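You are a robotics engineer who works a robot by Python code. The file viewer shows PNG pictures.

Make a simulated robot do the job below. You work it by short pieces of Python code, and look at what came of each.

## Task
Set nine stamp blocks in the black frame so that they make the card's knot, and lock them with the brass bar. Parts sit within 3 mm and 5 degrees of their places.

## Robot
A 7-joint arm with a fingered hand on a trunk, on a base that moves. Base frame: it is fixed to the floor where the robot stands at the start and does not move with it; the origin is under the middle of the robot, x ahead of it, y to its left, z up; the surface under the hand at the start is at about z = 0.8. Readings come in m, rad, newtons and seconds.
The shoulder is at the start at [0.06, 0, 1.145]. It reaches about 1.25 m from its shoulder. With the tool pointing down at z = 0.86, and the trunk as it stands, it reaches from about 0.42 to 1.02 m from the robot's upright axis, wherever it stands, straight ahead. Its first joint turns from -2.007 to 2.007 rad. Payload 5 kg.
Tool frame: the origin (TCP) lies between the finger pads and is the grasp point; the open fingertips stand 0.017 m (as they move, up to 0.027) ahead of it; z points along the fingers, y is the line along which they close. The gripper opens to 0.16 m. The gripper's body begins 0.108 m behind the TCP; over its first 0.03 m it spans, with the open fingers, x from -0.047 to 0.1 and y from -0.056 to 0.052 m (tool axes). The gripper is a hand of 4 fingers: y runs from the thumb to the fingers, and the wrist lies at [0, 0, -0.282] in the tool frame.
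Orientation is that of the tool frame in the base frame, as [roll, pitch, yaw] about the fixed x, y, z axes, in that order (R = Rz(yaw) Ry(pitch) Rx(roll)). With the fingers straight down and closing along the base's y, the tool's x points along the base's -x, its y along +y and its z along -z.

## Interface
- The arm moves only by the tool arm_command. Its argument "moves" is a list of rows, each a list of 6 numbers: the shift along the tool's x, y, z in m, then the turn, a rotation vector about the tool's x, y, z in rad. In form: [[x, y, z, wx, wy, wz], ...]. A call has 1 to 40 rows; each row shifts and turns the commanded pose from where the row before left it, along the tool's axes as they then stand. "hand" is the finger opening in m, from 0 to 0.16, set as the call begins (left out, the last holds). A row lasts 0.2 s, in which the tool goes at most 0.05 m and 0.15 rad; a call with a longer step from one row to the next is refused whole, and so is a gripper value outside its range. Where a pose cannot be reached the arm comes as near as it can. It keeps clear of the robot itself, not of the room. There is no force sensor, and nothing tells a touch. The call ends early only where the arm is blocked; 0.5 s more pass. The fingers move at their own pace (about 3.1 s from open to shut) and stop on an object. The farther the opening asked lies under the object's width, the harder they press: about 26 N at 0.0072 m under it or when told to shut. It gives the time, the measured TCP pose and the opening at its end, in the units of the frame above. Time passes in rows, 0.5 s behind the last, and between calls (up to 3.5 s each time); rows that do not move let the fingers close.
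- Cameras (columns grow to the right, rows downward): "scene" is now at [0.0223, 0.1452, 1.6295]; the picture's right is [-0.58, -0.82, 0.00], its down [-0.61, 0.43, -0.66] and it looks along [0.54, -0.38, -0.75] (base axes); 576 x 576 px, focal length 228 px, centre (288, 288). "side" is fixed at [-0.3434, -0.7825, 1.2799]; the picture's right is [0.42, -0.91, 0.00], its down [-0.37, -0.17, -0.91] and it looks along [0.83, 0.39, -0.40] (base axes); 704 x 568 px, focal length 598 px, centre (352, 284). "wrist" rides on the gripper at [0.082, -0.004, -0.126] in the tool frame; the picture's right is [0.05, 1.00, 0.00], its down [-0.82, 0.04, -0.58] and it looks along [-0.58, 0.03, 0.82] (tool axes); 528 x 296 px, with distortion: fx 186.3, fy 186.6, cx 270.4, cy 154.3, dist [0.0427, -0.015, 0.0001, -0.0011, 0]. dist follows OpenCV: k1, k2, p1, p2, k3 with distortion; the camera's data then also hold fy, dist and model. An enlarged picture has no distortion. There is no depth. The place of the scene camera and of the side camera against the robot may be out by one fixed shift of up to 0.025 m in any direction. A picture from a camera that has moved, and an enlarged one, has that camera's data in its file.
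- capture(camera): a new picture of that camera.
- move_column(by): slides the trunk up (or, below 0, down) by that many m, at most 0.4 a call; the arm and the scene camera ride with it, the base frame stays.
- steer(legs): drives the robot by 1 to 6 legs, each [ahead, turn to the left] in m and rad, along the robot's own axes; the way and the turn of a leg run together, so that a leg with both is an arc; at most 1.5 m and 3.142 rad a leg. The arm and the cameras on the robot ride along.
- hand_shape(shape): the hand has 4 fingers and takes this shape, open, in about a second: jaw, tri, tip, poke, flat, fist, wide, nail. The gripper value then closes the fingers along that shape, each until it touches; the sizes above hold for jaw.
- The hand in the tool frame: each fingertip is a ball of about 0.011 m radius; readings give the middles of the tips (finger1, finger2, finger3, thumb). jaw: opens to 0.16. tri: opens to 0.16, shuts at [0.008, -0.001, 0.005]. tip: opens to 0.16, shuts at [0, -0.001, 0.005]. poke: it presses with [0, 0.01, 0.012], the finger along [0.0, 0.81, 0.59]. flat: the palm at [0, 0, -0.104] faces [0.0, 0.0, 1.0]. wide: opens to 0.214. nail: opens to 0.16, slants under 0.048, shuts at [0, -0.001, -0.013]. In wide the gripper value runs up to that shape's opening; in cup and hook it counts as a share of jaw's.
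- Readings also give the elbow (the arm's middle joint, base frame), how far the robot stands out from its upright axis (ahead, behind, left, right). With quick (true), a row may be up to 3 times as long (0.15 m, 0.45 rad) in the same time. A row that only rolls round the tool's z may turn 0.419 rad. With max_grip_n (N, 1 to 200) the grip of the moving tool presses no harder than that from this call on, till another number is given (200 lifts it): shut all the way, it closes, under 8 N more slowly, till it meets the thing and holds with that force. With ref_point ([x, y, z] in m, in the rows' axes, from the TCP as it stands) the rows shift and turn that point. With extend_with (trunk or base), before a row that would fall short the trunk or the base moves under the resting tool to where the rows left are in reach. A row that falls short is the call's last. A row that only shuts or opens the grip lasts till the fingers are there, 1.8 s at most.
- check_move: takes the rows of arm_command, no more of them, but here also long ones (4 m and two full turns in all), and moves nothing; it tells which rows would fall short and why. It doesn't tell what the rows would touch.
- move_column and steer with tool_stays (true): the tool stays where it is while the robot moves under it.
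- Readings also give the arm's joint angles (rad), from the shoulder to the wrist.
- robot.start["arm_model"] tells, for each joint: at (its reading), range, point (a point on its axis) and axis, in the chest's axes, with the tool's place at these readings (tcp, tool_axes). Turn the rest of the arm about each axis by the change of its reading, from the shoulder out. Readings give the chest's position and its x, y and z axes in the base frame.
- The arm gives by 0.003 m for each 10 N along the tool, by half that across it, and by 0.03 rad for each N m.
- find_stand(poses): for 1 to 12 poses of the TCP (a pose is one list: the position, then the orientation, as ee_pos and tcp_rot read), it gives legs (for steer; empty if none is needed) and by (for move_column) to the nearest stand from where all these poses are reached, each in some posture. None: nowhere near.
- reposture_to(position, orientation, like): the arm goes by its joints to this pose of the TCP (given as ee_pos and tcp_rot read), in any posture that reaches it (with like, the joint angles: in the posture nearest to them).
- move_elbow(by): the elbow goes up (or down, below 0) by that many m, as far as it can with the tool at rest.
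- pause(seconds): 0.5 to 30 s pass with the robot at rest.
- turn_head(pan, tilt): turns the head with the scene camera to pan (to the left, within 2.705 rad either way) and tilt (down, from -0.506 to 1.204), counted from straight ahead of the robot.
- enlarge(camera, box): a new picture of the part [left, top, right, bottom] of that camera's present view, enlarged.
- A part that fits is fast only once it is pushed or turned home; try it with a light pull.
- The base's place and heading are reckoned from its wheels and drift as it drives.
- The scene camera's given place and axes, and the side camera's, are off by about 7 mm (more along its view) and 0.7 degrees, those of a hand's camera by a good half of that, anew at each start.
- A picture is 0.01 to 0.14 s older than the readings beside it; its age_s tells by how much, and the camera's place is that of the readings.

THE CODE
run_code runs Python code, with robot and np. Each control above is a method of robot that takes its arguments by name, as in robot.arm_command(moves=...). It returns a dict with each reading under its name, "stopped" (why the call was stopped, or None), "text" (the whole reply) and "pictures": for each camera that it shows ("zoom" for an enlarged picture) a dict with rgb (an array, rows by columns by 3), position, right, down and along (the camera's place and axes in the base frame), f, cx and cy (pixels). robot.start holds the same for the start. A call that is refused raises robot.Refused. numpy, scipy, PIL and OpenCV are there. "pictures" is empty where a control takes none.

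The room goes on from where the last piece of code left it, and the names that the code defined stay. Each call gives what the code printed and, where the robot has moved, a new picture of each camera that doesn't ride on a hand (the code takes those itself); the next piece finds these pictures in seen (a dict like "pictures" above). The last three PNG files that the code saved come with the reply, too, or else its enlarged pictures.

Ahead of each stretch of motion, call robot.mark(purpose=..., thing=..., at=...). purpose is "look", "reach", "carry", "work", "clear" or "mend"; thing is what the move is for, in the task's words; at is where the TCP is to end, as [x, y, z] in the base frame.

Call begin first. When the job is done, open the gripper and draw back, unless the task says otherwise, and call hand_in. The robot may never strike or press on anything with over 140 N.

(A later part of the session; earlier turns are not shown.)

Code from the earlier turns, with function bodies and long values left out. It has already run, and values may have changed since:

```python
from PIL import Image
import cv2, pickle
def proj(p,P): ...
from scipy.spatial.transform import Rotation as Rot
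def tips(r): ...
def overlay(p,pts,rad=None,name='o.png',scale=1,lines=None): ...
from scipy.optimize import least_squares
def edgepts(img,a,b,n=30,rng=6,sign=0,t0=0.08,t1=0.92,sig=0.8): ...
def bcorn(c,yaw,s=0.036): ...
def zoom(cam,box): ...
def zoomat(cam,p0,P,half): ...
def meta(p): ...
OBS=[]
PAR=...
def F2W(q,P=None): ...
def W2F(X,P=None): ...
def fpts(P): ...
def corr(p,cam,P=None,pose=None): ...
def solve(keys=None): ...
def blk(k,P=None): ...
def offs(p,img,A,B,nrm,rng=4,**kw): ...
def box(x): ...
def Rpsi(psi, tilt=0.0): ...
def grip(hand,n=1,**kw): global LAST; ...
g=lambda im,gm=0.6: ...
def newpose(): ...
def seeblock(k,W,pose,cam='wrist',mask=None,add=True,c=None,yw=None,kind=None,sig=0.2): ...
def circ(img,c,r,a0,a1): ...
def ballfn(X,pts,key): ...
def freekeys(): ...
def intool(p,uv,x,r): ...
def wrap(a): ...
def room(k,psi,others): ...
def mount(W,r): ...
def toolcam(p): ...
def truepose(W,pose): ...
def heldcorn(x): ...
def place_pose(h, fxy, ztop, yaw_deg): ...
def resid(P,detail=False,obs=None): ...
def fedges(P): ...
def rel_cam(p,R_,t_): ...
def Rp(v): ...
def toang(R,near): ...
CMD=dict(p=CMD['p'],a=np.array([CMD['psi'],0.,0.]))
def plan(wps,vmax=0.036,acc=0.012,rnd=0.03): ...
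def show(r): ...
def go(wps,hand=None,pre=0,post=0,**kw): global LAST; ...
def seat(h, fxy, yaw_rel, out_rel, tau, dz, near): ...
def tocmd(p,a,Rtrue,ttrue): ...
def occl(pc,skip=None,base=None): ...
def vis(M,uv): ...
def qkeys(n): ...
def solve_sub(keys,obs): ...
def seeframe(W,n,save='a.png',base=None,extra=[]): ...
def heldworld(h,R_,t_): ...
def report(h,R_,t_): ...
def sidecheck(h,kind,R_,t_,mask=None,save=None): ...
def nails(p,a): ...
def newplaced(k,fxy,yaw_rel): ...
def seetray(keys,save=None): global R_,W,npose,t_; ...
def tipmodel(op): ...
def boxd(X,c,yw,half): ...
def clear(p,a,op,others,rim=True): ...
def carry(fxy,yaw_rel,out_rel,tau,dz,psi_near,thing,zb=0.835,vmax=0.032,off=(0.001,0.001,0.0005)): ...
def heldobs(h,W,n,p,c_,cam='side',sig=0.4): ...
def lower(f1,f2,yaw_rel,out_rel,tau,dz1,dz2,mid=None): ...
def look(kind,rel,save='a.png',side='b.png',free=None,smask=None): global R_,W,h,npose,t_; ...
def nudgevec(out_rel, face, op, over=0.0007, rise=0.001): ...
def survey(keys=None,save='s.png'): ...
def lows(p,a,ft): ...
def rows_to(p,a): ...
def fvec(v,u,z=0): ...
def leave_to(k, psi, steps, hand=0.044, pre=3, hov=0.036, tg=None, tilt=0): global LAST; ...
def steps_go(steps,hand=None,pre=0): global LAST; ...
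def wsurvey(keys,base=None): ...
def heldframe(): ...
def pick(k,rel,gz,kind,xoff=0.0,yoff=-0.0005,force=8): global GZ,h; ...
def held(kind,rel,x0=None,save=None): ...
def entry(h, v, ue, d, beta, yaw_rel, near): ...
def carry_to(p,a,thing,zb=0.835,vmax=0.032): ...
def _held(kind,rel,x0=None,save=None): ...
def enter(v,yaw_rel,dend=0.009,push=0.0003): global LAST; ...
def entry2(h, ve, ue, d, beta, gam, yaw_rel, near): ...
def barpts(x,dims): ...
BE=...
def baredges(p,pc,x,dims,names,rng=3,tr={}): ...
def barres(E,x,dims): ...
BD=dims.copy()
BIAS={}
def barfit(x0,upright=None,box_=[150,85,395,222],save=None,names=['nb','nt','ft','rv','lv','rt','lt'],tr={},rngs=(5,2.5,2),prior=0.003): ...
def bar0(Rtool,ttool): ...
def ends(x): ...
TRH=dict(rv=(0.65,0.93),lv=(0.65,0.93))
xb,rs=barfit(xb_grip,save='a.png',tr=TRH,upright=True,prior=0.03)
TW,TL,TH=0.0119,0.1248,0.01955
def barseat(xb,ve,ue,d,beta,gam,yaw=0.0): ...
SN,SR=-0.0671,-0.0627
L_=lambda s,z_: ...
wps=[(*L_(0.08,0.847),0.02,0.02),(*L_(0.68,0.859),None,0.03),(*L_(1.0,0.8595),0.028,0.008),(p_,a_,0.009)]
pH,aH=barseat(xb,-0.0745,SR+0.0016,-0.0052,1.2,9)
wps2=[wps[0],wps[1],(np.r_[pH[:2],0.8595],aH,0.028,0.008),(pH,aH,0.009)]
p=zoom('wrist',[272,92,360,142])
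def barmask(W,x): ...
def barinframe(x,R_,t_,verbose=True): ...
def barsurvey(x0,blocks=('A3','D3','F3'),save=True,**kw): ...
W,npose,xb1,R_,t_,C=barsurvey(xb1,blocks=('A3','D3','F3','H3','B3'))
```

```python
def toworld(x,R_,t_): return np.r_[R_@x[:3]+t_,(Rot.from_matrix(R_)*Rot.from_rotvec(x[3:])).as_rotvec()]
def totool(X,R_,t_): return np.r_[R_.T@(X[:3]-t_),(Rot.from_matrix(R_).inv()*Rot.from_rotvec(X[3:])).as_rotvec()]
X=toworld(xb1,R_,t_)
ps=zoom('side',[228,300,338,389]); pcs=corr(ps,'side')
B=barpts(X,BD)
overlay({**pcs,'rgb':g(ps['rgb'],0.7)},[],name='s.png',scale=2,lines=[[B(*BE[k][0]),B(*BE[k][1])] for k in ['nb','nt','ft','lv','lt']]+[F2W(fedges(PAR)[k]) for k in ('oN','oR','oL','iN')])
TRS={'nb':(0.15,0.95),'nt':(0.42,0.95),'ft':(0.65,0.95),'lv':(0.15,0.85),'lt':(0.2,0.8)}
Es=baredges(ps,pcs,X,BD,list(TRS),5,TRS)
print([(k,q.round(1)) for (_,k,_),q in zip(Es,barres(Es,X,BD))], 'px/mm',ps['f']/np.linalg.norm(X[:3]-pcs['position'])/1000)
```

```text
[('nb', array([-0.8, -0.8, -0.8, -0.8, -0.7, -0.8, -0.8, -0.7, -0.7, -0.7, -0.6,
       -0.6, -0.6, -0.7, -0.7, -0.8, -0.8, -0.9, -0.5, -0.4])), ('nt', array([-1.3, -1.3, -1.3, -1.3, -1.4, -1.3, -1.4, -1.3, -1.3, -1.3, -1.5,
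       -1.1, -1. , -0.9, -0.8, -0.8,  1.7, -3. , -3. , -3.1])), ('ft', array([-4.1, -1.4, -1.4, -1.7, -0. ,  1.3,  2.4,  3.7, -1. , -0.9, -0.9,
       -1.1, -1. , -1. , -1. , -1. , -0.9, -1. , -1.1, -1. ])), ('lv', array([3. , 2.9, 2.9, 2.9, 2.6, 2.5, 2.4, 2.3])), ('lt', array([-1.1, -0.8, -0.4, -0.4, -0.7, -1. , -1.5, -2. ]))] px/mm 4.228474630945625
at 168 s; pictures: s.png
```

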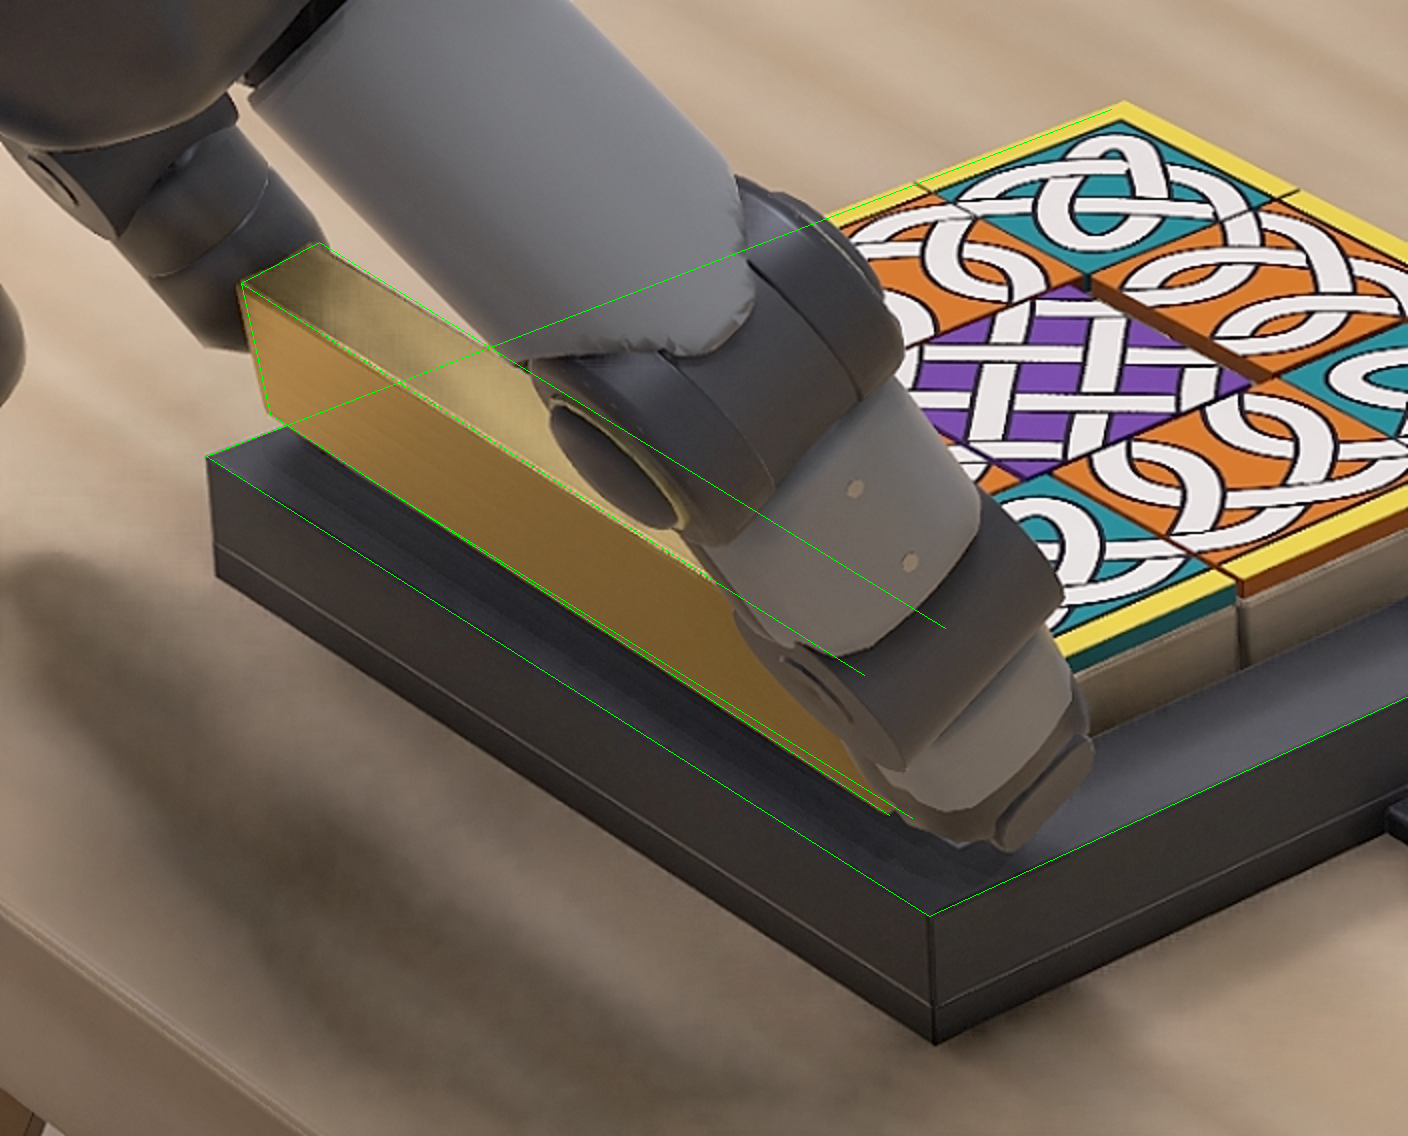

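```python
img=ps['rgb'].astype(float); FE=fedges(PAR)
for k,(t0,t1) in dict(oN=(0.05,0.95),oR=(0.45,0.97),oL=(0.93,0.99)).items():
    a,b=proj(pcs,F2W(FE[k])); pts=edgepts(np.sqrt(img*255),a,b,15,4,t0=t0,t1=t1); d=(b-a)/np.linalg.norm(b-a)
    print(k,d.round(2),((pts[:,:2]-a)@np.array([-d[1],d[0]])).round(1),pts[:,2].round(0))
for nm,(u,t0,t1) in dict(L=(PAR['ow'],.1,.9),R=(-PAR['ow'],.1,.9)).items():
    a,b=proj(pcs,F2W([[-PAR['on'],u,0],[-PAR['on'],u,-0.016]])); pts=edgepts(np.sqrt(img*255),a,b,8,4,t0=t0,t1=t1); d=(b-a)/np.linalg.norm(b-a)
    print('vert',nm,d.round(2),((pts[:,:2]-a)@np.array([-d[1],d[0]])).round(1),pts[:,2].round(0))
# zoomed look at bar ends from the wrist
p=zoom('wrist',[178,110,266,160]); Image.fromarray(g(p['rgb'],0.7)).resize((1056,592),Image.BICUBIC).save('a.png')
p=zoom('wrist',[272,114,360,164]); Image.fromarray(g(p['rgb'],0.7)).resize((1056,592),Image.BICUBIC).save('b.png')
```

```text
oN [0.84 0.54] [-0.1 -1.5 -1.5 -1.5 -1.5 -1.5 -1.3 -0.2 -0.4 -1.1 -1.1 -1.3 -1.2 -1.4
 -1.5] [16. 16. 16. 12. 12. 11.  8.  9.  7.  5.  5.  5.  4.  4.  9.]
oR [-0.91  0.42] [0.2 0.2 0.2 0.2 0.3 0.4 0.6 0.6 0.7 0.9 1.3 1.5 1.4] [30. 28. 28. 28. 26. 26. 24. 23. 22. 19. 17. 14. 17.]
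oL [-0.93  0.36] [-0.1 -0.1 -0.1 -0.1 -0.2 -0.2 -0.2 -0.3 -0.3 -0.3 -0.3 -0.3 -0.3 -0.3
 -0.3] [62. 64. 64. 61. 59. 57. 55. 53. 51. 49. 48. 47. 47. 47. 49.]
vert L [0.08 1.  ] [ 0.1  0.  -0.  -0.1 -0.  -0.2  0.2  0.1] [71. 62. 61. 54. 58. 52. 56. 63.]
vert R [0.04 1.  ] [1.7 1.7 1.6 1.7 1.6 1.7 0.9 1. ] [15. 12. 18. 17. 14. 22. 18. 19.]
at 168 s; pictures: a.png, b.png
```

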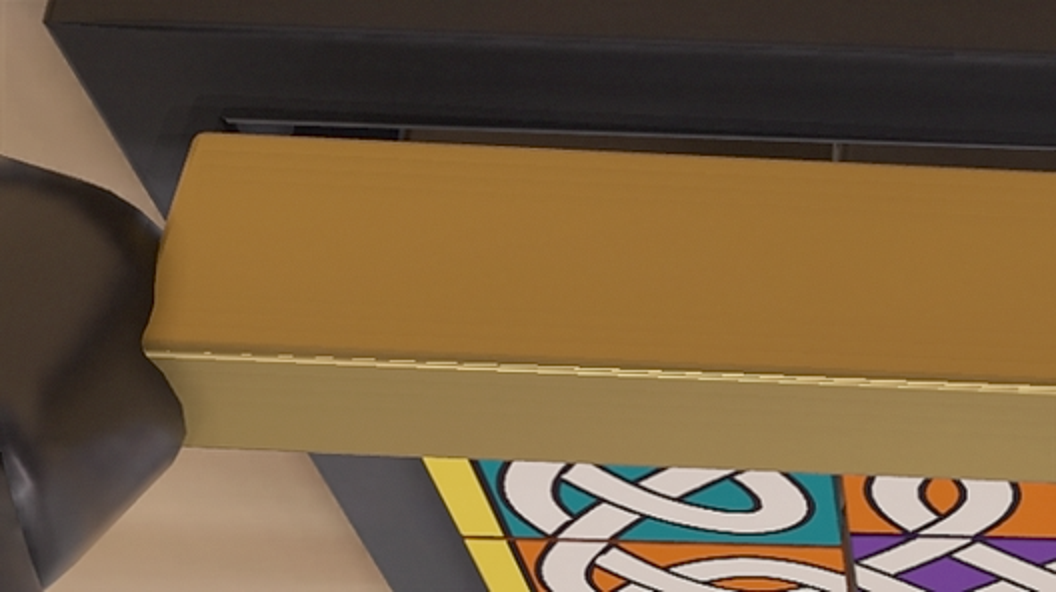

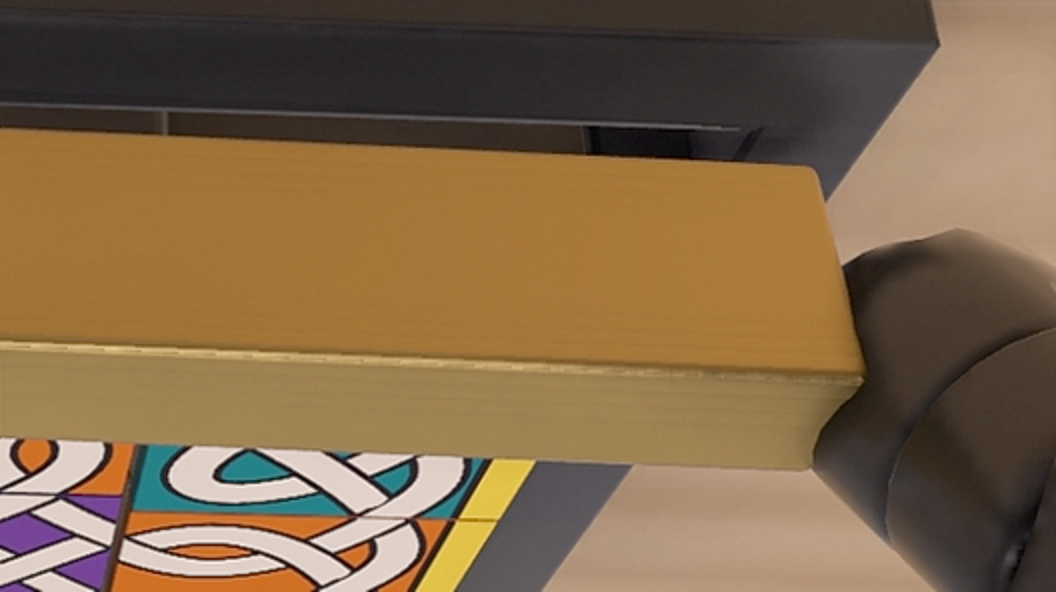

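```python
TRS={'nb':(0.15,0.9),'nt':(0.5,0.95),'ft':(0.8,0.95),'lv':(0.3,0.9)}
TRW={'rv':(0.6,0.92),'lv':(0.6,0.92)}
def joint(W,n,X0,obsw,freeL=False,trs=TRS,trw=TRW,wn=('nb','nt','ft','rv','lv'),save=True,sbox=[228,300,338,389]):
    pw=zoom('wrist',[180,100,360,201]); ps=zoom('side',sbox); pcs=corr(ps,'side'); keys=qkeys(n)
    X=X0.copy(); R0=Rot.from_rotvec(X0[3:]); mk=lambda v: np.r_[v[:3],(R0*Rot.from_rotvec(v[3:6])).as_rotvec()]
    v=np.r_[X0[:3],0,0,0,[PAR[k] for k in keys],0,0,0]
    for rng in (5,3):
        P=dict(PAR); P.update(zip(keys,v[6:12])); D=BD+v[12:15]
        Ew=baredges(pw,corr(pw,'wrist',P,n),mk(v),D,wn,rng,trw); Es=baredges(ps,pcs,mk(v),D,list(trs),rng,trs)
        def f(v,detail=False):
            P=dict(PAR); P.update(zip(keys,v[6:12])); D=BD+v[12:15]; pc=corr(pw,'wrist',P,n)
            E=[(pc,k,p) for _,k,p in Ew]+Es; rr=barres(E,mk(v),D)
            if detail: print({('w' if i<len(Ew) else 's')+e[1]:float(np.median(q).round(2)) for i,(e,q) in enumerate(zip(E,rr))})
            return np.concatenate([q*np.sqrt(3/len(q))/(0.9 if e[1]=='nt' else 0.4) for e,q in zip(E,rr)]+[resid(P,obs=obsw),v[12:15]/(np.array([0.0002,0.0003,0.0002])*(1 if freeL else 0.05)),v[3:6]/0.05])
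        s=least_squares(f,v,loss='soft_l1',x_scale=0.001,max_nfev=40); v=s.x
    f(v,True); cov=np.linalg.pinv(s.jac.T@s.jac); print('q',(v[6:12]*1000).round(2),'dims',((BD+v[12:15])*1000).round(2),'sd',(np.sqrt(np.diag(cov))[:6]*1000).round(2))
    X=mk(v); C=barinframe(X,np.eye(3),np.zeros(3))
    if save:
        B=barpts(X,BD+v[12:15]); overlay({**pcs,'rgb':g(ps['rgb'],0.7)},[],name='s.png',scale=1.5 if False else 2,lines=[[B(*BE[k][0]),B(*BE[k][1])] for k in ['nb','nt','ft','lv','lt']])
    return X,v,C
obsw=[o for o in OBS if o.get('pose')==npose]
X1,v1,C1=joint(W,npose,X,obsw,save=False)
X2,v2,C2=joint(W,npose,X,obsw,freeL=True,save=False)
# slot's near corners and edge as the wrist camera sees them
for nm,bx in dict(a=[186,112,216,129],b=[322,117,352,134]).items():
    p=zoom('wrist',[bx[0]-29,bx[1]-16,bx[2]+29,bx[3]+17]); pc=corr(p,'wrist',pose=npose)
    sg=-1 if nm=='a' else 1; uu=-SR if nm=='a' else 0.063
    overlay({**pc,'rgb':g(p['rgb'],0.45)},[],name=nm+'.png',scale=2,lines=[F2W([[SN,sg*uu,0],[SN,sg*0.058,0]]),F2W([[SN,sg*uu,0],[-0.063,sg*uu,0]]),F2W([[-PAR['on'],sg*PAR['ow'],0],[-PAR['on'],sg*PAR['ow'],-0.012]]),F2W([[-PAR['on'],sg*PAR['ow'],0],[-PAR['on'],sg*0.065,0]])])
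```

```text
{'wnb': 0.12, 'wnt': 0.15, 'wft': -0.03, 'wrv': 0.11, 'wlv': -0.06, 'snb': -0.12, 'snt': 0.12, 'sft': -0.05, 'slv': -0.03}
q [ 0.73 -0.67 -0.15 -1.96  2.94  1.37] dims [ 11.53 124.56  19.33] sd [0.12 0.17 0.1  2.86 6.32 2.67]
{'nR': [-76.05, -61.47, 6.78], 'nL': [-75.64, 63.32, 8.35], 'fR': [-64.29, -61.53, 8.61], 'fL': [-63.89, 63.26, 10.18], 'tnR': [-79.06, -61.7, 26.09], 'tnL': [-78.66, 63.09, 27.66]}
{'wnb': 0.09, 'wnt': 0.08, 'wft': -0.05, 'wrv': 0.07, 'wlv': -0.01, 'snb': -0.07, 'snt': 0.13, 'sft': -0.0, 'slv': -0.03}
q [ 0.74 -0.68 -0.14 -1.94  2.97  1.37] dims [ 11.5  124.46  19.33] sd [0.18 0.2  0.16 3.15 7.83 3.11]
{'nR': [-76.2, -61.45, 6.87], 'nL': [-75.68, 63.34, 8.39], 'fR': [-64.45, -61.52, 8.7], 'fL': [-63.92, 63.27, 10.21], 'tnR': [-79.21, -61.67, 26.19], 'tnL': [-78.69, 63.12, 27.7]}
at 168 s; pictures: a.png, b.png
```

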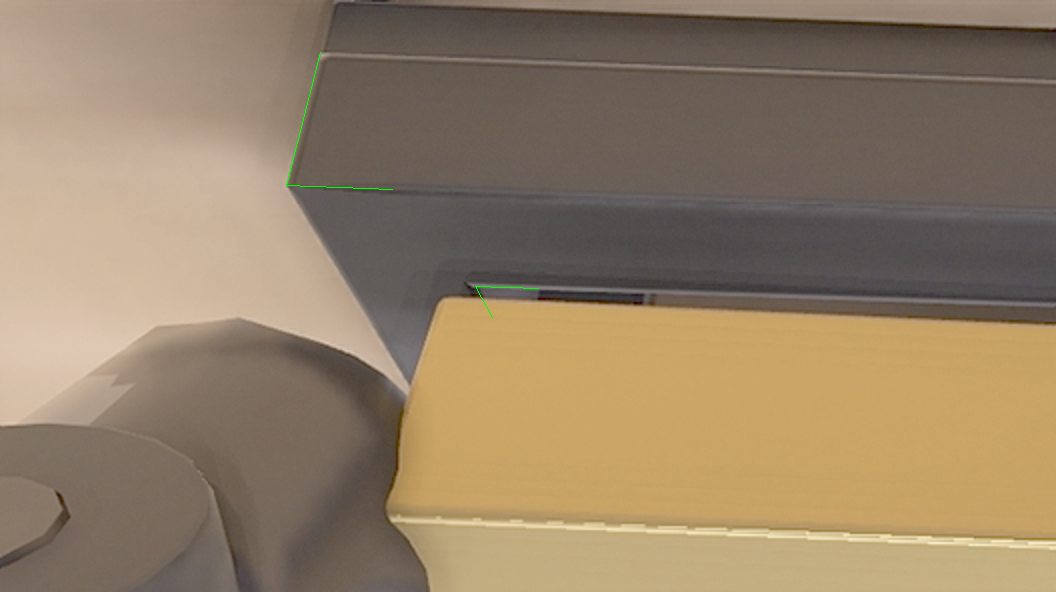

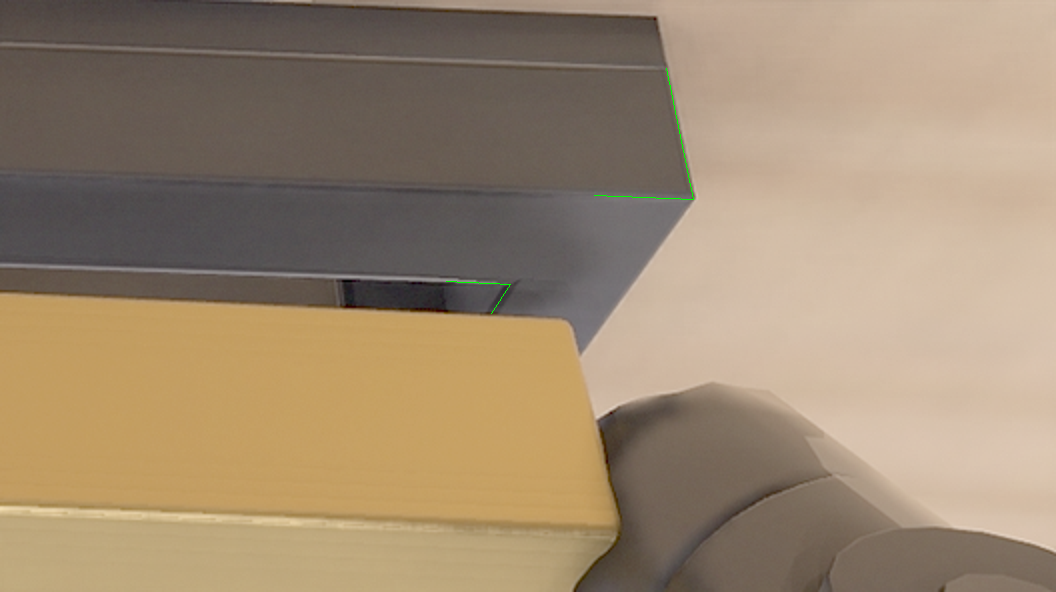

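```python
PAR.update(zip(qkeys(npose),v1[6:12])); R_,t_=truepose(W,npose); xb=totool(X1,R_,t_); print(xb[:3]*1000)
SR=-0.0629; SN=-0.06715
pa=[tocmd(*barseat(xb,ve,-0.0617,d,1.0,9),R_,t_) for ve,d in((-0.0700,-0.0030),(-0.0657,-0.0016))]
for p,a in pa: print(p,a,(W2F(p)-W2F(CMD['p']))*1000)
robot.mark(purpose='work',thing='brass bar (push the stamp blocks home)',at=[float(x) for x in pa[-1][0]])
r=go([(pa[0][0],pa[0][1],0.004,0.002),(pa[1][0],pa[1][1],0.002)],vmax=0.02,acc=0.003,post=1)
```

```text
[-0.53542932 -1.48656527  1.44017941]
[ 0.32579962 -0.33385516  0.84143401] [ 67.0116533  -29.80250015  -1.84687359] [ 5.7075062  -0.32862702 -3.46749423]
[ 0.32977669 -0.33549007  0.84003401] [ 67.0116533  -29.80250015  -1.84687359] [10.0075062  -0.32862702 -4.86749423]
6 rows t 169.4 stop None pos [ 0.3294 -0.3344  0.8397] err mm [-0.4  1.1 -0.3] rot mrad [-1. -3.  4.] w 0.1264 tips [-0.0002, 0.0698, 0.0069] [-0.0005, -0.0741, 0.0043] q [0.456, 1.264, -0.579, 2.471, -0.665, -1.243, -1.223] chest z 1.3243
at 169 s; pictures: scene, side
```

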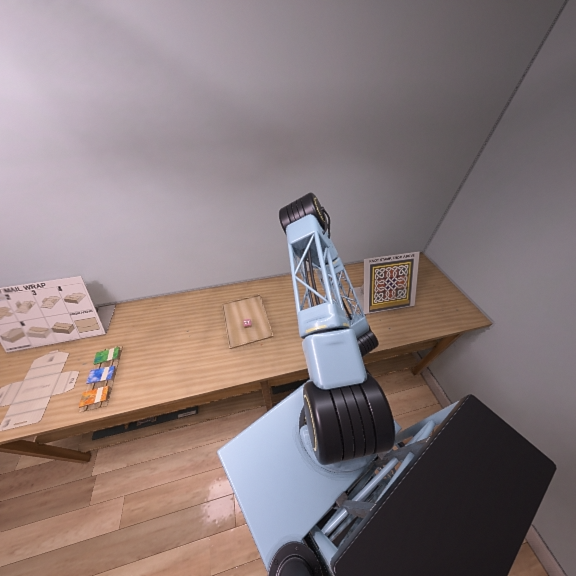

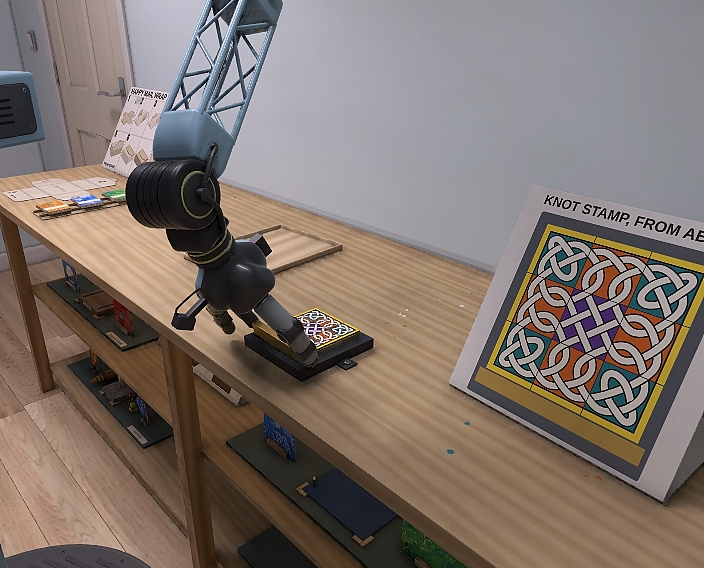

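```python
def measure(xb,blocks=('A3','D3','F3','H3','B3'),trs=None,trw=None,wn=('nb','nt','ft','rv','lv'),save=True):
    W=robot.capture(camera='wrist')['pictures']['wrist']; n=newpose(); ex=[]
    for k in blocks:
        p,cc,e=seeblock(k,W,n); ex.append(OBS[-1])
    obs=seeframe(W,n,save='a.png' if save else None,base=barmask(W,xb),extra=ex)
    R_,t_=truepose(W,n)
    X,v,C=joint(W,n,toworld(xb,R_,t_),ex+obs,trs=trs or TRS,trw=trw or TRW,wn=wn,save=save)
    PAR.update(zip(qkeys(n),v[6:12])); R_,t_=truepose(W,n); x=totool(X,R_,t_)
    print('in tool',(x[:3]*1000).round(2),'turn',np.degrees((Rot.from_rotvec(xb[3:]).inv()*Rot.from_rotvec(x[3:])).as_rotvec()).round(2))
    return W,n,x,R_,t_,C
W,npose,xb2,R_,t_,C=measure(xb)
```

```text
zoom 2.7 oL:19/0.39 oR:22/-0.03 q [np.float64(0.1), np.float64(0.7), np.float64(1.1), np.float64(2.6), np.float64(10.9), np.float64(-0.2)]
{'wnb': 0.33, 'wnt': 0.69, 'wft': 0.34, 'wrv': 0.13, 'wlv': -0.07, 'snb': -0.2, 'snt': 0.03, 'sft': -0.53, 'slv': -0.2}
q [-0.59  0.96  0.03  0.13  6.69  0.23] dims [ 11.53 124.56  19.33] sd [0.14 0.2  0.12 3.23 6.87 3.07]
{'nR': [-66.31, -60.51, 1.33], 'nL': [-65.01, 64.27, 3.16], 'fR': [-54.57, -60.66, 3.28], 'fL': [-53.27, 64.12, 5.11], 'tnR': [-69.52, -60.76, 20.61], 'tnL': [-68.22, 64.02, 22.44]}
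in tool [-0.54 -1.15  1.62] turn [-0.33 -0.26 -0.29]
at 169 s; pictures: a.png, s.png
```

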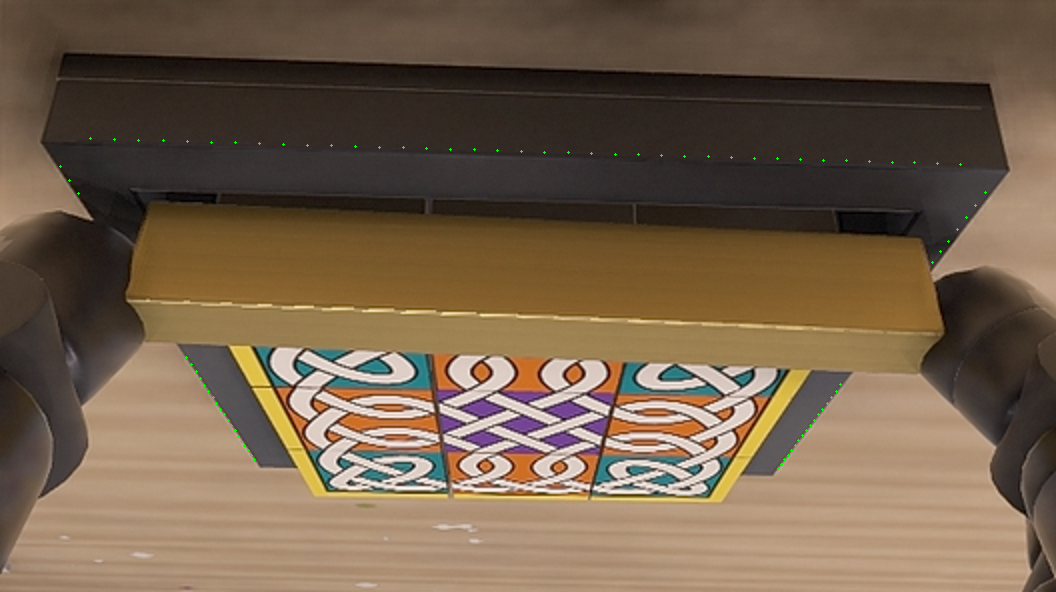

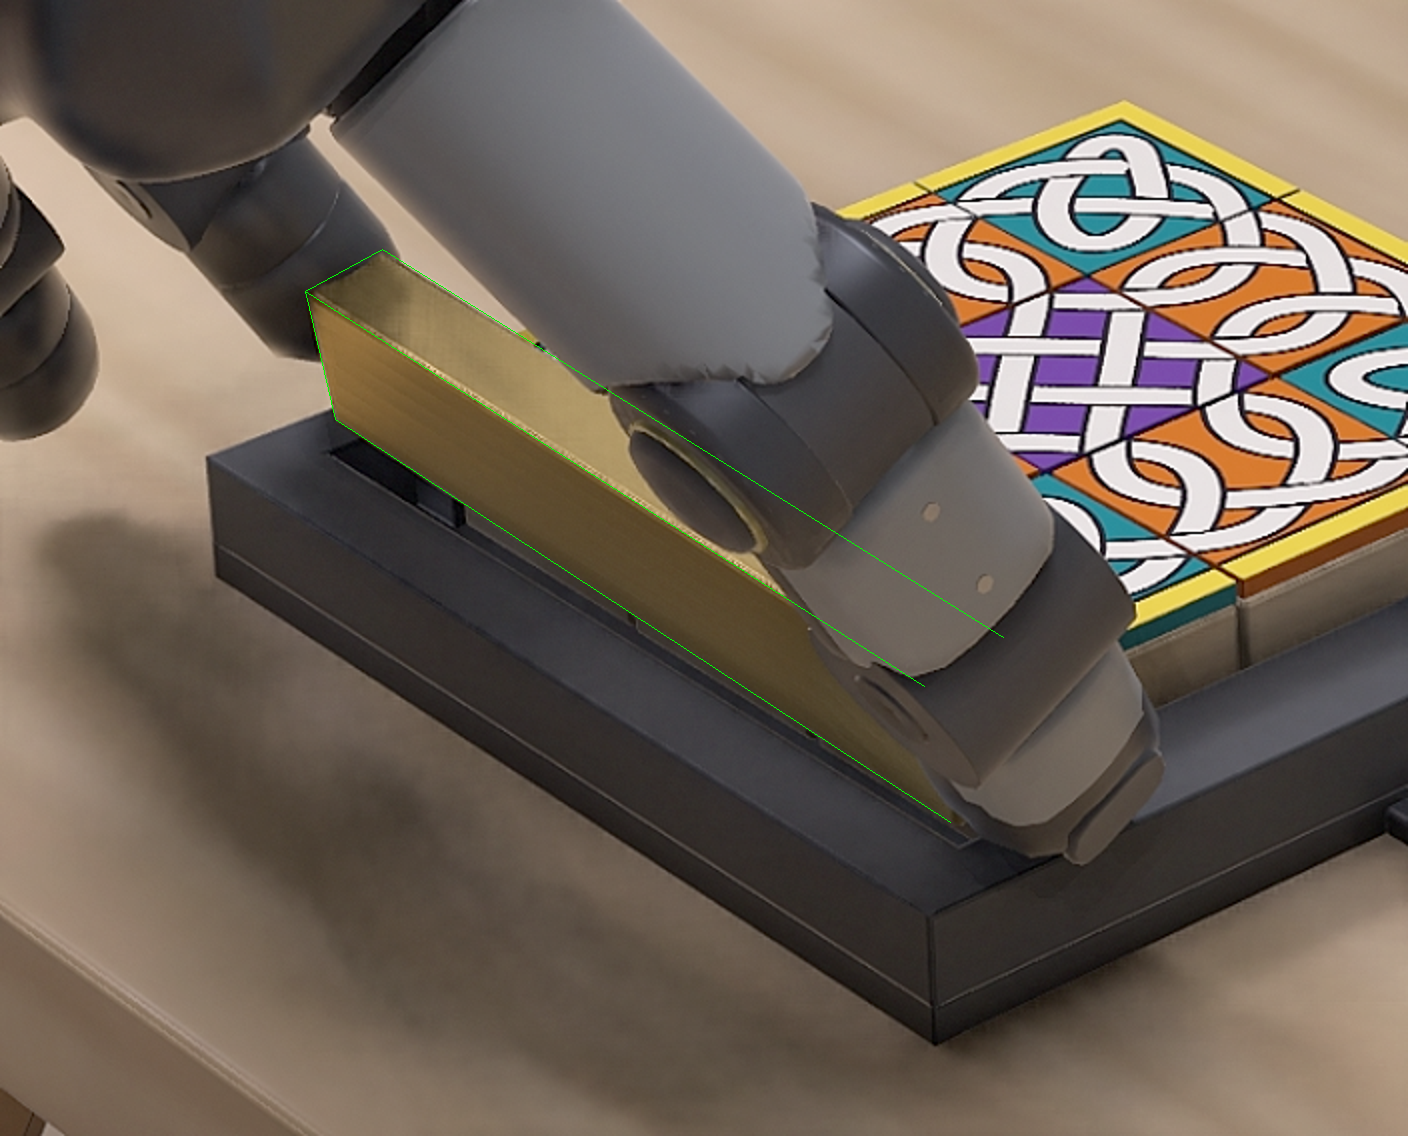

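```python
def nearedges():
    on,ow=PAR['on'],PAR['ow']
    return dict(vL=([-on,ow,-0.001],[-on,ow,-0.0115]),vR=([-on,-ow,-0.001],[-on,-ow,-0.0115]),
      oLn=([-on+0.001,ow,0],[-on+0.016,ow,0]),oRn=([-on+0.001,-ow,0],[-on+0.010,-ow,0]),
      oLf=([0.010,ow,0],[0.062,ow,0]),oRf=([0.010,-ow,0],[0.062,-ow,0]),
      bot=([-on,0.068,ZB],[-on,-0.068,ZB]),oN=([-on,0.068,0],[-on,-0.068,0]),iN=([SN,0.058,0],[SN,-0.058,0]))
ZB=-0.016
def edgeobs(p,n,k,A,Bp,rng,sig,npt=14):
    img=np.sqrt(p['rgb'].astype(float)*255); pc=corr(p,'wrist',pose=n); XW=F2W([A,Bp]); a,b=proj(pc,XW)
    pts=edgepts(img,a,b,npt,rng,t0=0.02,t1=0.98); pts=pts[pts[:,2]>2.5]
    if len(pts)<4: return None
    def fn(pc,P,uv=pts[:,:2],XW=XW):
        a,b=proj(pc,XW); d=(b-a)/np.linalg.norm(b-a); return ((uv-a)@np.array([-d[1],d[0]]))*np.sqrt(3/len(uv))
    return dict(cam='wrist',p=meta(p),t='fn',k=k,fn=fn,sig=sig,pose=n,m=len(pts),st=pts[:,2].mean())
def framepose(W,n,ex,use=('vL','vR','oLn','oRn','oLf','oRf'),show_=('bot','oN','iN'),save='a.png'):
    p=zoom('wrist',[172,85,362,192]); NE=nearedges()
    for rng in (6,3,2):
        obs=[o for o in (edgeobs(p,n,k,*NE[k],rng,0.3) for k in use) if o]; solve_sub(qkeys(n),obs+ex)
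    pc=corr(p,'wrist',pose=n)
    al=obs+[o for o in (edgeobs(p,n,k,*NE[k],3,0.3) for k in show_) if o]
    print({o['k']:(o['m'],round(float(np.median(o['fn'](pc,PAR))/np.sqrt(3/o['m'])),2)) for o in al},'q',[round(float(PAR[k])*1000,2) for k in qkeys(n)])
    if save: overlay({**pc,'rgb':g(p['rgb'],0.55)},[],name=save,scale=2,lines=[F2W(list(v)) for v in NE.values()])
    return obs
for k in qkeys(npose): PAR[k]=PAR[k.replace('q%d'%npose,'q%d'%(npose-1))]
ex=[o for o in OBS if o.get('pose')==npose and o['t']=='blk']
ob=framepose(W,npose,ex); resid(PAR,detail=True,obs=ex);
```

```text
{'vL': (14, 0.29), 'vR': (14, 0.28), 'oLn': (14, -0.32), 'oRn': (14, 0.55), 'oLf': (14, -0.07), 'oRf': (14, -0.36), 'bot': (14, 1.98), 'oN': (14, -0.58), 'iN': (14, -0.93)} q [-0.53, 0.33, -0.52, 0.05, 4.89, 2.38]
wrist blk A3 39 0.17 0.01
wrist blk D3 39 0.27 -0.04
wrist blk F3 39 0.25 -0.16
wrist blk H3 39 13.22 7.52
wrist blk B3 39 14.82 -2.57
at 169 s; pictures: a.png
```

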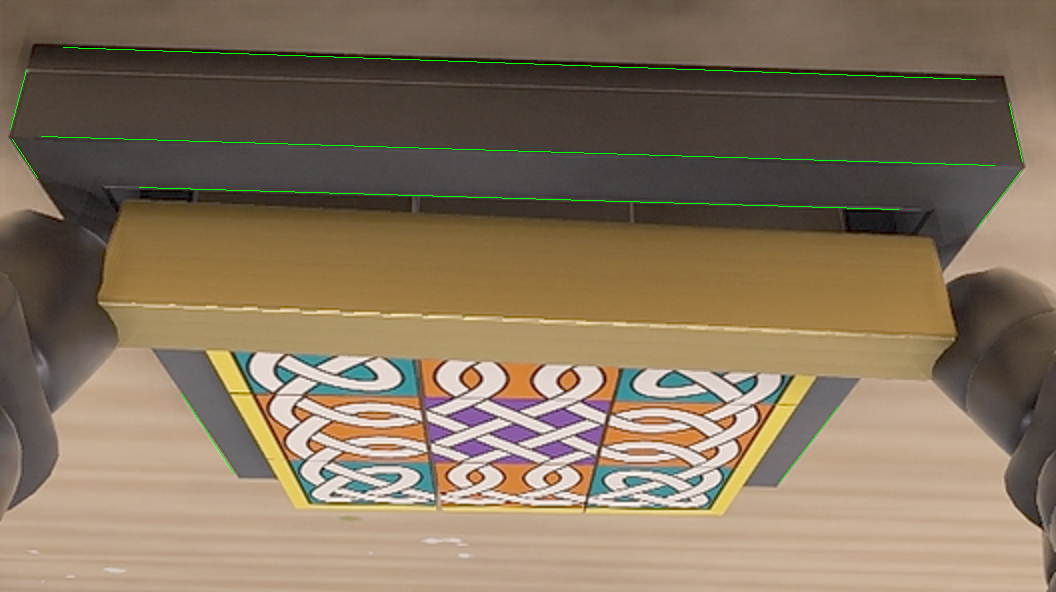

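```python
OBS[:]=[o for o in OBS if o.get('pose')!=npose]
def measure(xb,blocks=('A3','D3','F3','H3','B3'),trs=None,trw=None,wn=('nb','nt','ft','rv','lv'),save=True,use=('vL','vR','oLn','oRn','oLf','oRf')):
    W=robot.capture(camera='wrist')['pictures']['wrist']; n=newpose(); ex=[]
    for k in qkeys(n): PAR[k]=PAR[k.replace('q%d'%n,'q%d'%(n-1))]
    framepose(W,n,[],use=use+('oN',),save=None)
    for k in blocks:
        p,cc,e=seeblock(k,W,n,add=False); er=np.sqrt(np.mean((proj(corr(p,'wrist',pose=n),bcorn(*blk(k),PAR['bs']))-cc)**2)); print(k,round(e,1),round(er,2),end='; ')
        if er<5: ex.append(dict(cam='wrist',p=meta(p),t='blk',k=k,uv=cc,sig=0.3,pose=n))
    obs=framepose(W,n,ex,use=use,save='a.png' if save else None)
    R_,t_=truepose(W,n)
    X,v,C=joint(W,n,toworld(xb,R_,t_),ex+obs,trs=trs or TRS,trw=trw or TRW,wn=wn,save=save)
    PAR.update(zip(qkeys(n),v[6:12])); R_,t_=truepose(W,n); x=totool(X,R_,t_)
    print('in tool',(x[:3]*1000).round(2),'turn',np.degrees((Rot.from_rotvec(xb[3:]).inv()*Rot.from_rotvec(x[3:])).as_rotvec()).round(2))
    return W,n,x,R_,t_,C
W,npose,xb2,R_,t_,C=measure(xb)
p=zoom('wrist',[170,88,258,138]); Image.fromarray(g(p['rgb'],0.5)).resize((1056,592),Image.BICUBIC).save('a.png')
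p=zoom('wrist',[274,92,362,142]); Image.fromarray(g(p['rgb'],0.5)).resize((1056,592),Image.BICUBIC).save('b.png')
```

```text
{'vL': (14, -0.05), 'vR': (14, -0.01), 'oLn': (14, -0.07), 'oRn': (14, -0.04), 'oLf': (14, 0.0), 'oRf': (14, 0.03), 'oN': (14, 0.01), 'bot': (14, 2.37), 'iN': (14, -0.4)} q [-0.75, 0.46, -1.06, 0.55, 1.76, 0.6]
A3 12.7 0.94; D3 12.4 0.79; F3 8.7 0.94; H3 5.4 0.91; B3 5.6 1.03; {'vL': (14, 0.3), 'vR': (14, 0.4), 'oLn': (14, 0.03), 'oRn': (14, -0.0), 'oLf': (14, -0.11), 'oRf': (14, -0.37), 'bot': (14, 2.37), 'oN': (14, 0.02), 'iN': (14, -0.44)} q [-0.68, 0.41, -0.97, -0.45, 3.0, 2.24]
{'wnb': 0.14, 'wnt': 0.16, 'wft': -0.06, 'wrv': 0.16, 'wlv': -0.11, 'snb': -0.18, 'snt': 0.14, 'sft': -0.18, 'slv': 0.0}
q [-0.74  0.43 -1.02 -0.58  2.74  2.25] dims [ 11.53 124.56  19.33] sd [0.13 0.17 0.1  2.86 6.49 2.69]
{'nR': [-65.32, -60.84, 0.39], 'nL': [-65.19, 63.93, 3.17], 'fR': [-53.58, -60.9, 2.34], 'fL': [-53.45, 63.87, 5.12], 'tnR': [-68.51, -61.27, 19.68], 'tnL': [-68.39, 63.5, 22.46]}
in tool [-0.64 -1.41  1.63] turn [0.12 0.02 0.06]
at 169 s; pictures: s.png, a.png, b.png
```

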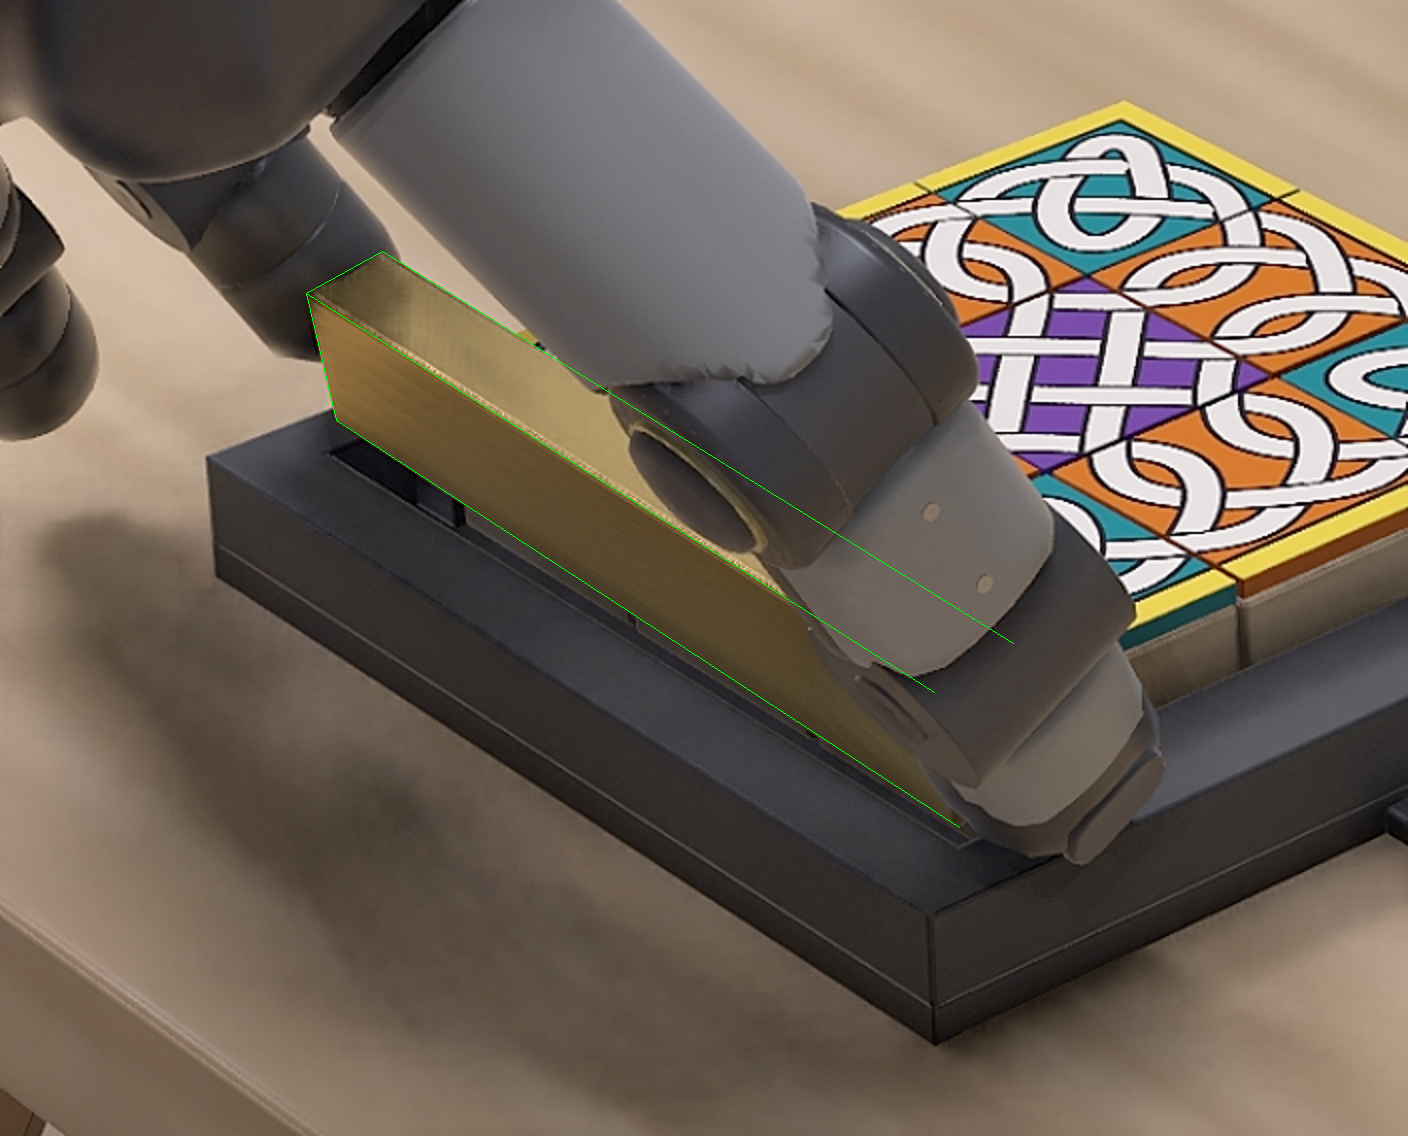

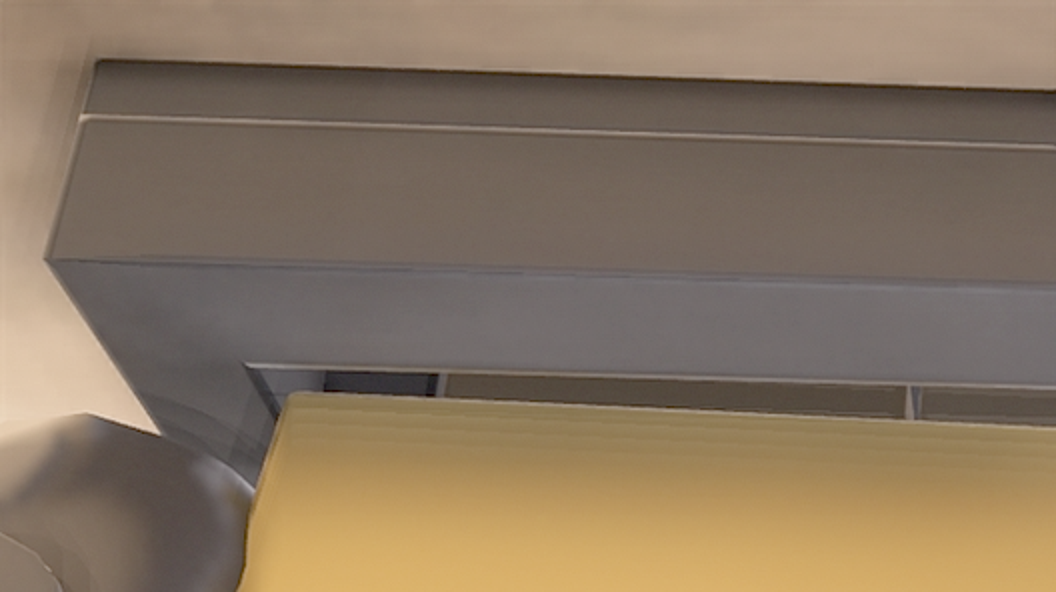

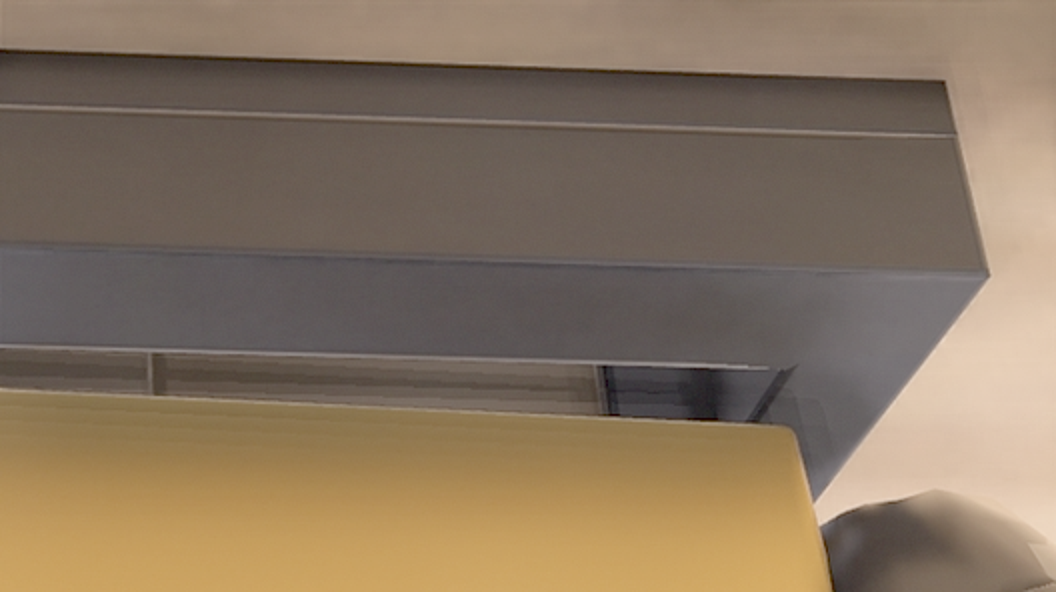

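```python
xb=xb2; c0=C['nR']
tg=[(-0.0659,-0.0612,-0.0006),(-0.0664,-0.0620,-0.0014),(-0.06695,-0.06285,-0.0016)]
offs=[F2W(np.array(t))-F2W(c0) for t in tg]
robot.mark(purpose='carry',thing='brass bar',at=[float(x) for x in CMD['p']+offs[-1]+[0,0,-0.002]])
steps_go(offs)
W,npose,xb2,R_,t_,C=measure(xb,trw={'rv':(0.55,0.8),'lv':(0.6,0.92)})
p=zoom('wrist',[170,88,258,138]); Image.fromarray(g(p['rgb'],0.5)).resize((1056,592),Image.BICUBIC).save('a.png')
p=zoom('wrist',[274,92,362,142]); Image.fromarray(g(p['rgb'],0.5)).resize((1056,592),Image.BICUBIC).save('b.png')
```

```text
t 170.4 stop None pos [ 0.3268 -0.3358  0.8369] err mm [-0.7  0.9 -1.1] rot mrad [ 2. -2.  4.] w 0.1265 tips [-0.0002, 0.0698, 0.0069] [-0.0005, -0.0741, 0.0043] q [0.461, 1.269, -0.581, 2.468, -0.667, -1.248, -1.227] chest z 1.3243
{'vL': (14, -0.05), 'vR': (14, -0.04), 'oLn': (14, -0.02), 'oRn': (14, -0.02), 'oLf': (14, -0.03), 'oRf': (14, 0.02), 'oN': (14, 0.19), 'bot': (14, 2.34), 'iN': (14, 0.61)} q [1.08, 1.17, 0.21, 0.75, 0.45, 0.26]
A3 12.8 0.97; D3 13.1 0.84; F3 8.8 0.88; H3 5.5 0.88; B3 5.5 0.99; {'vL': (14, 0.33), 'vR': (14, 0.34), 'oLn': (14, 0.05), 'oRn': (14, -0.02), 'oLf': (14, -0.11), 'oRf': (14, -0.43), 'bot': (14, 2.41), 'oN': (14, 0.28), 'iN': (14, 0.68)} q [1.15, 1.1, 0.32, -0.02, 1.77, 1.82]
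{'wnb': -0.86, 'wnt': 0.47, 'wft': 0.61, 'wrv': 0.64, 'wlv': -0.48, 'snb': -0.15, 'snt': 0.16, 'sft': -0.27, 'slv': -0.0}
q [ 1.05  1.15  0.24 -0.26  1.37  1.79] dims [ 11.53 124.56  19.34] sd [0.14 0.18 0.12 3.49 7.24 2.99]
{'nR': [-67.19, -62.84, -1.34], 'nL': [-66.74, 61.93, 1.42], 'fR': [-55.43, -62.92, 0.47], 'fL': [-54.98, 61.85, 3.23], 'tnR': [-70.17, -63.26, 17.98], 'tnL': [-69.72, 61.51, 20.73]}
in tool [-0.71 -1.14  1.71] turn [-0.01  0.69 -0.21]
at 170 s; pictures: scene, side, s.png, a.png, b.png
```

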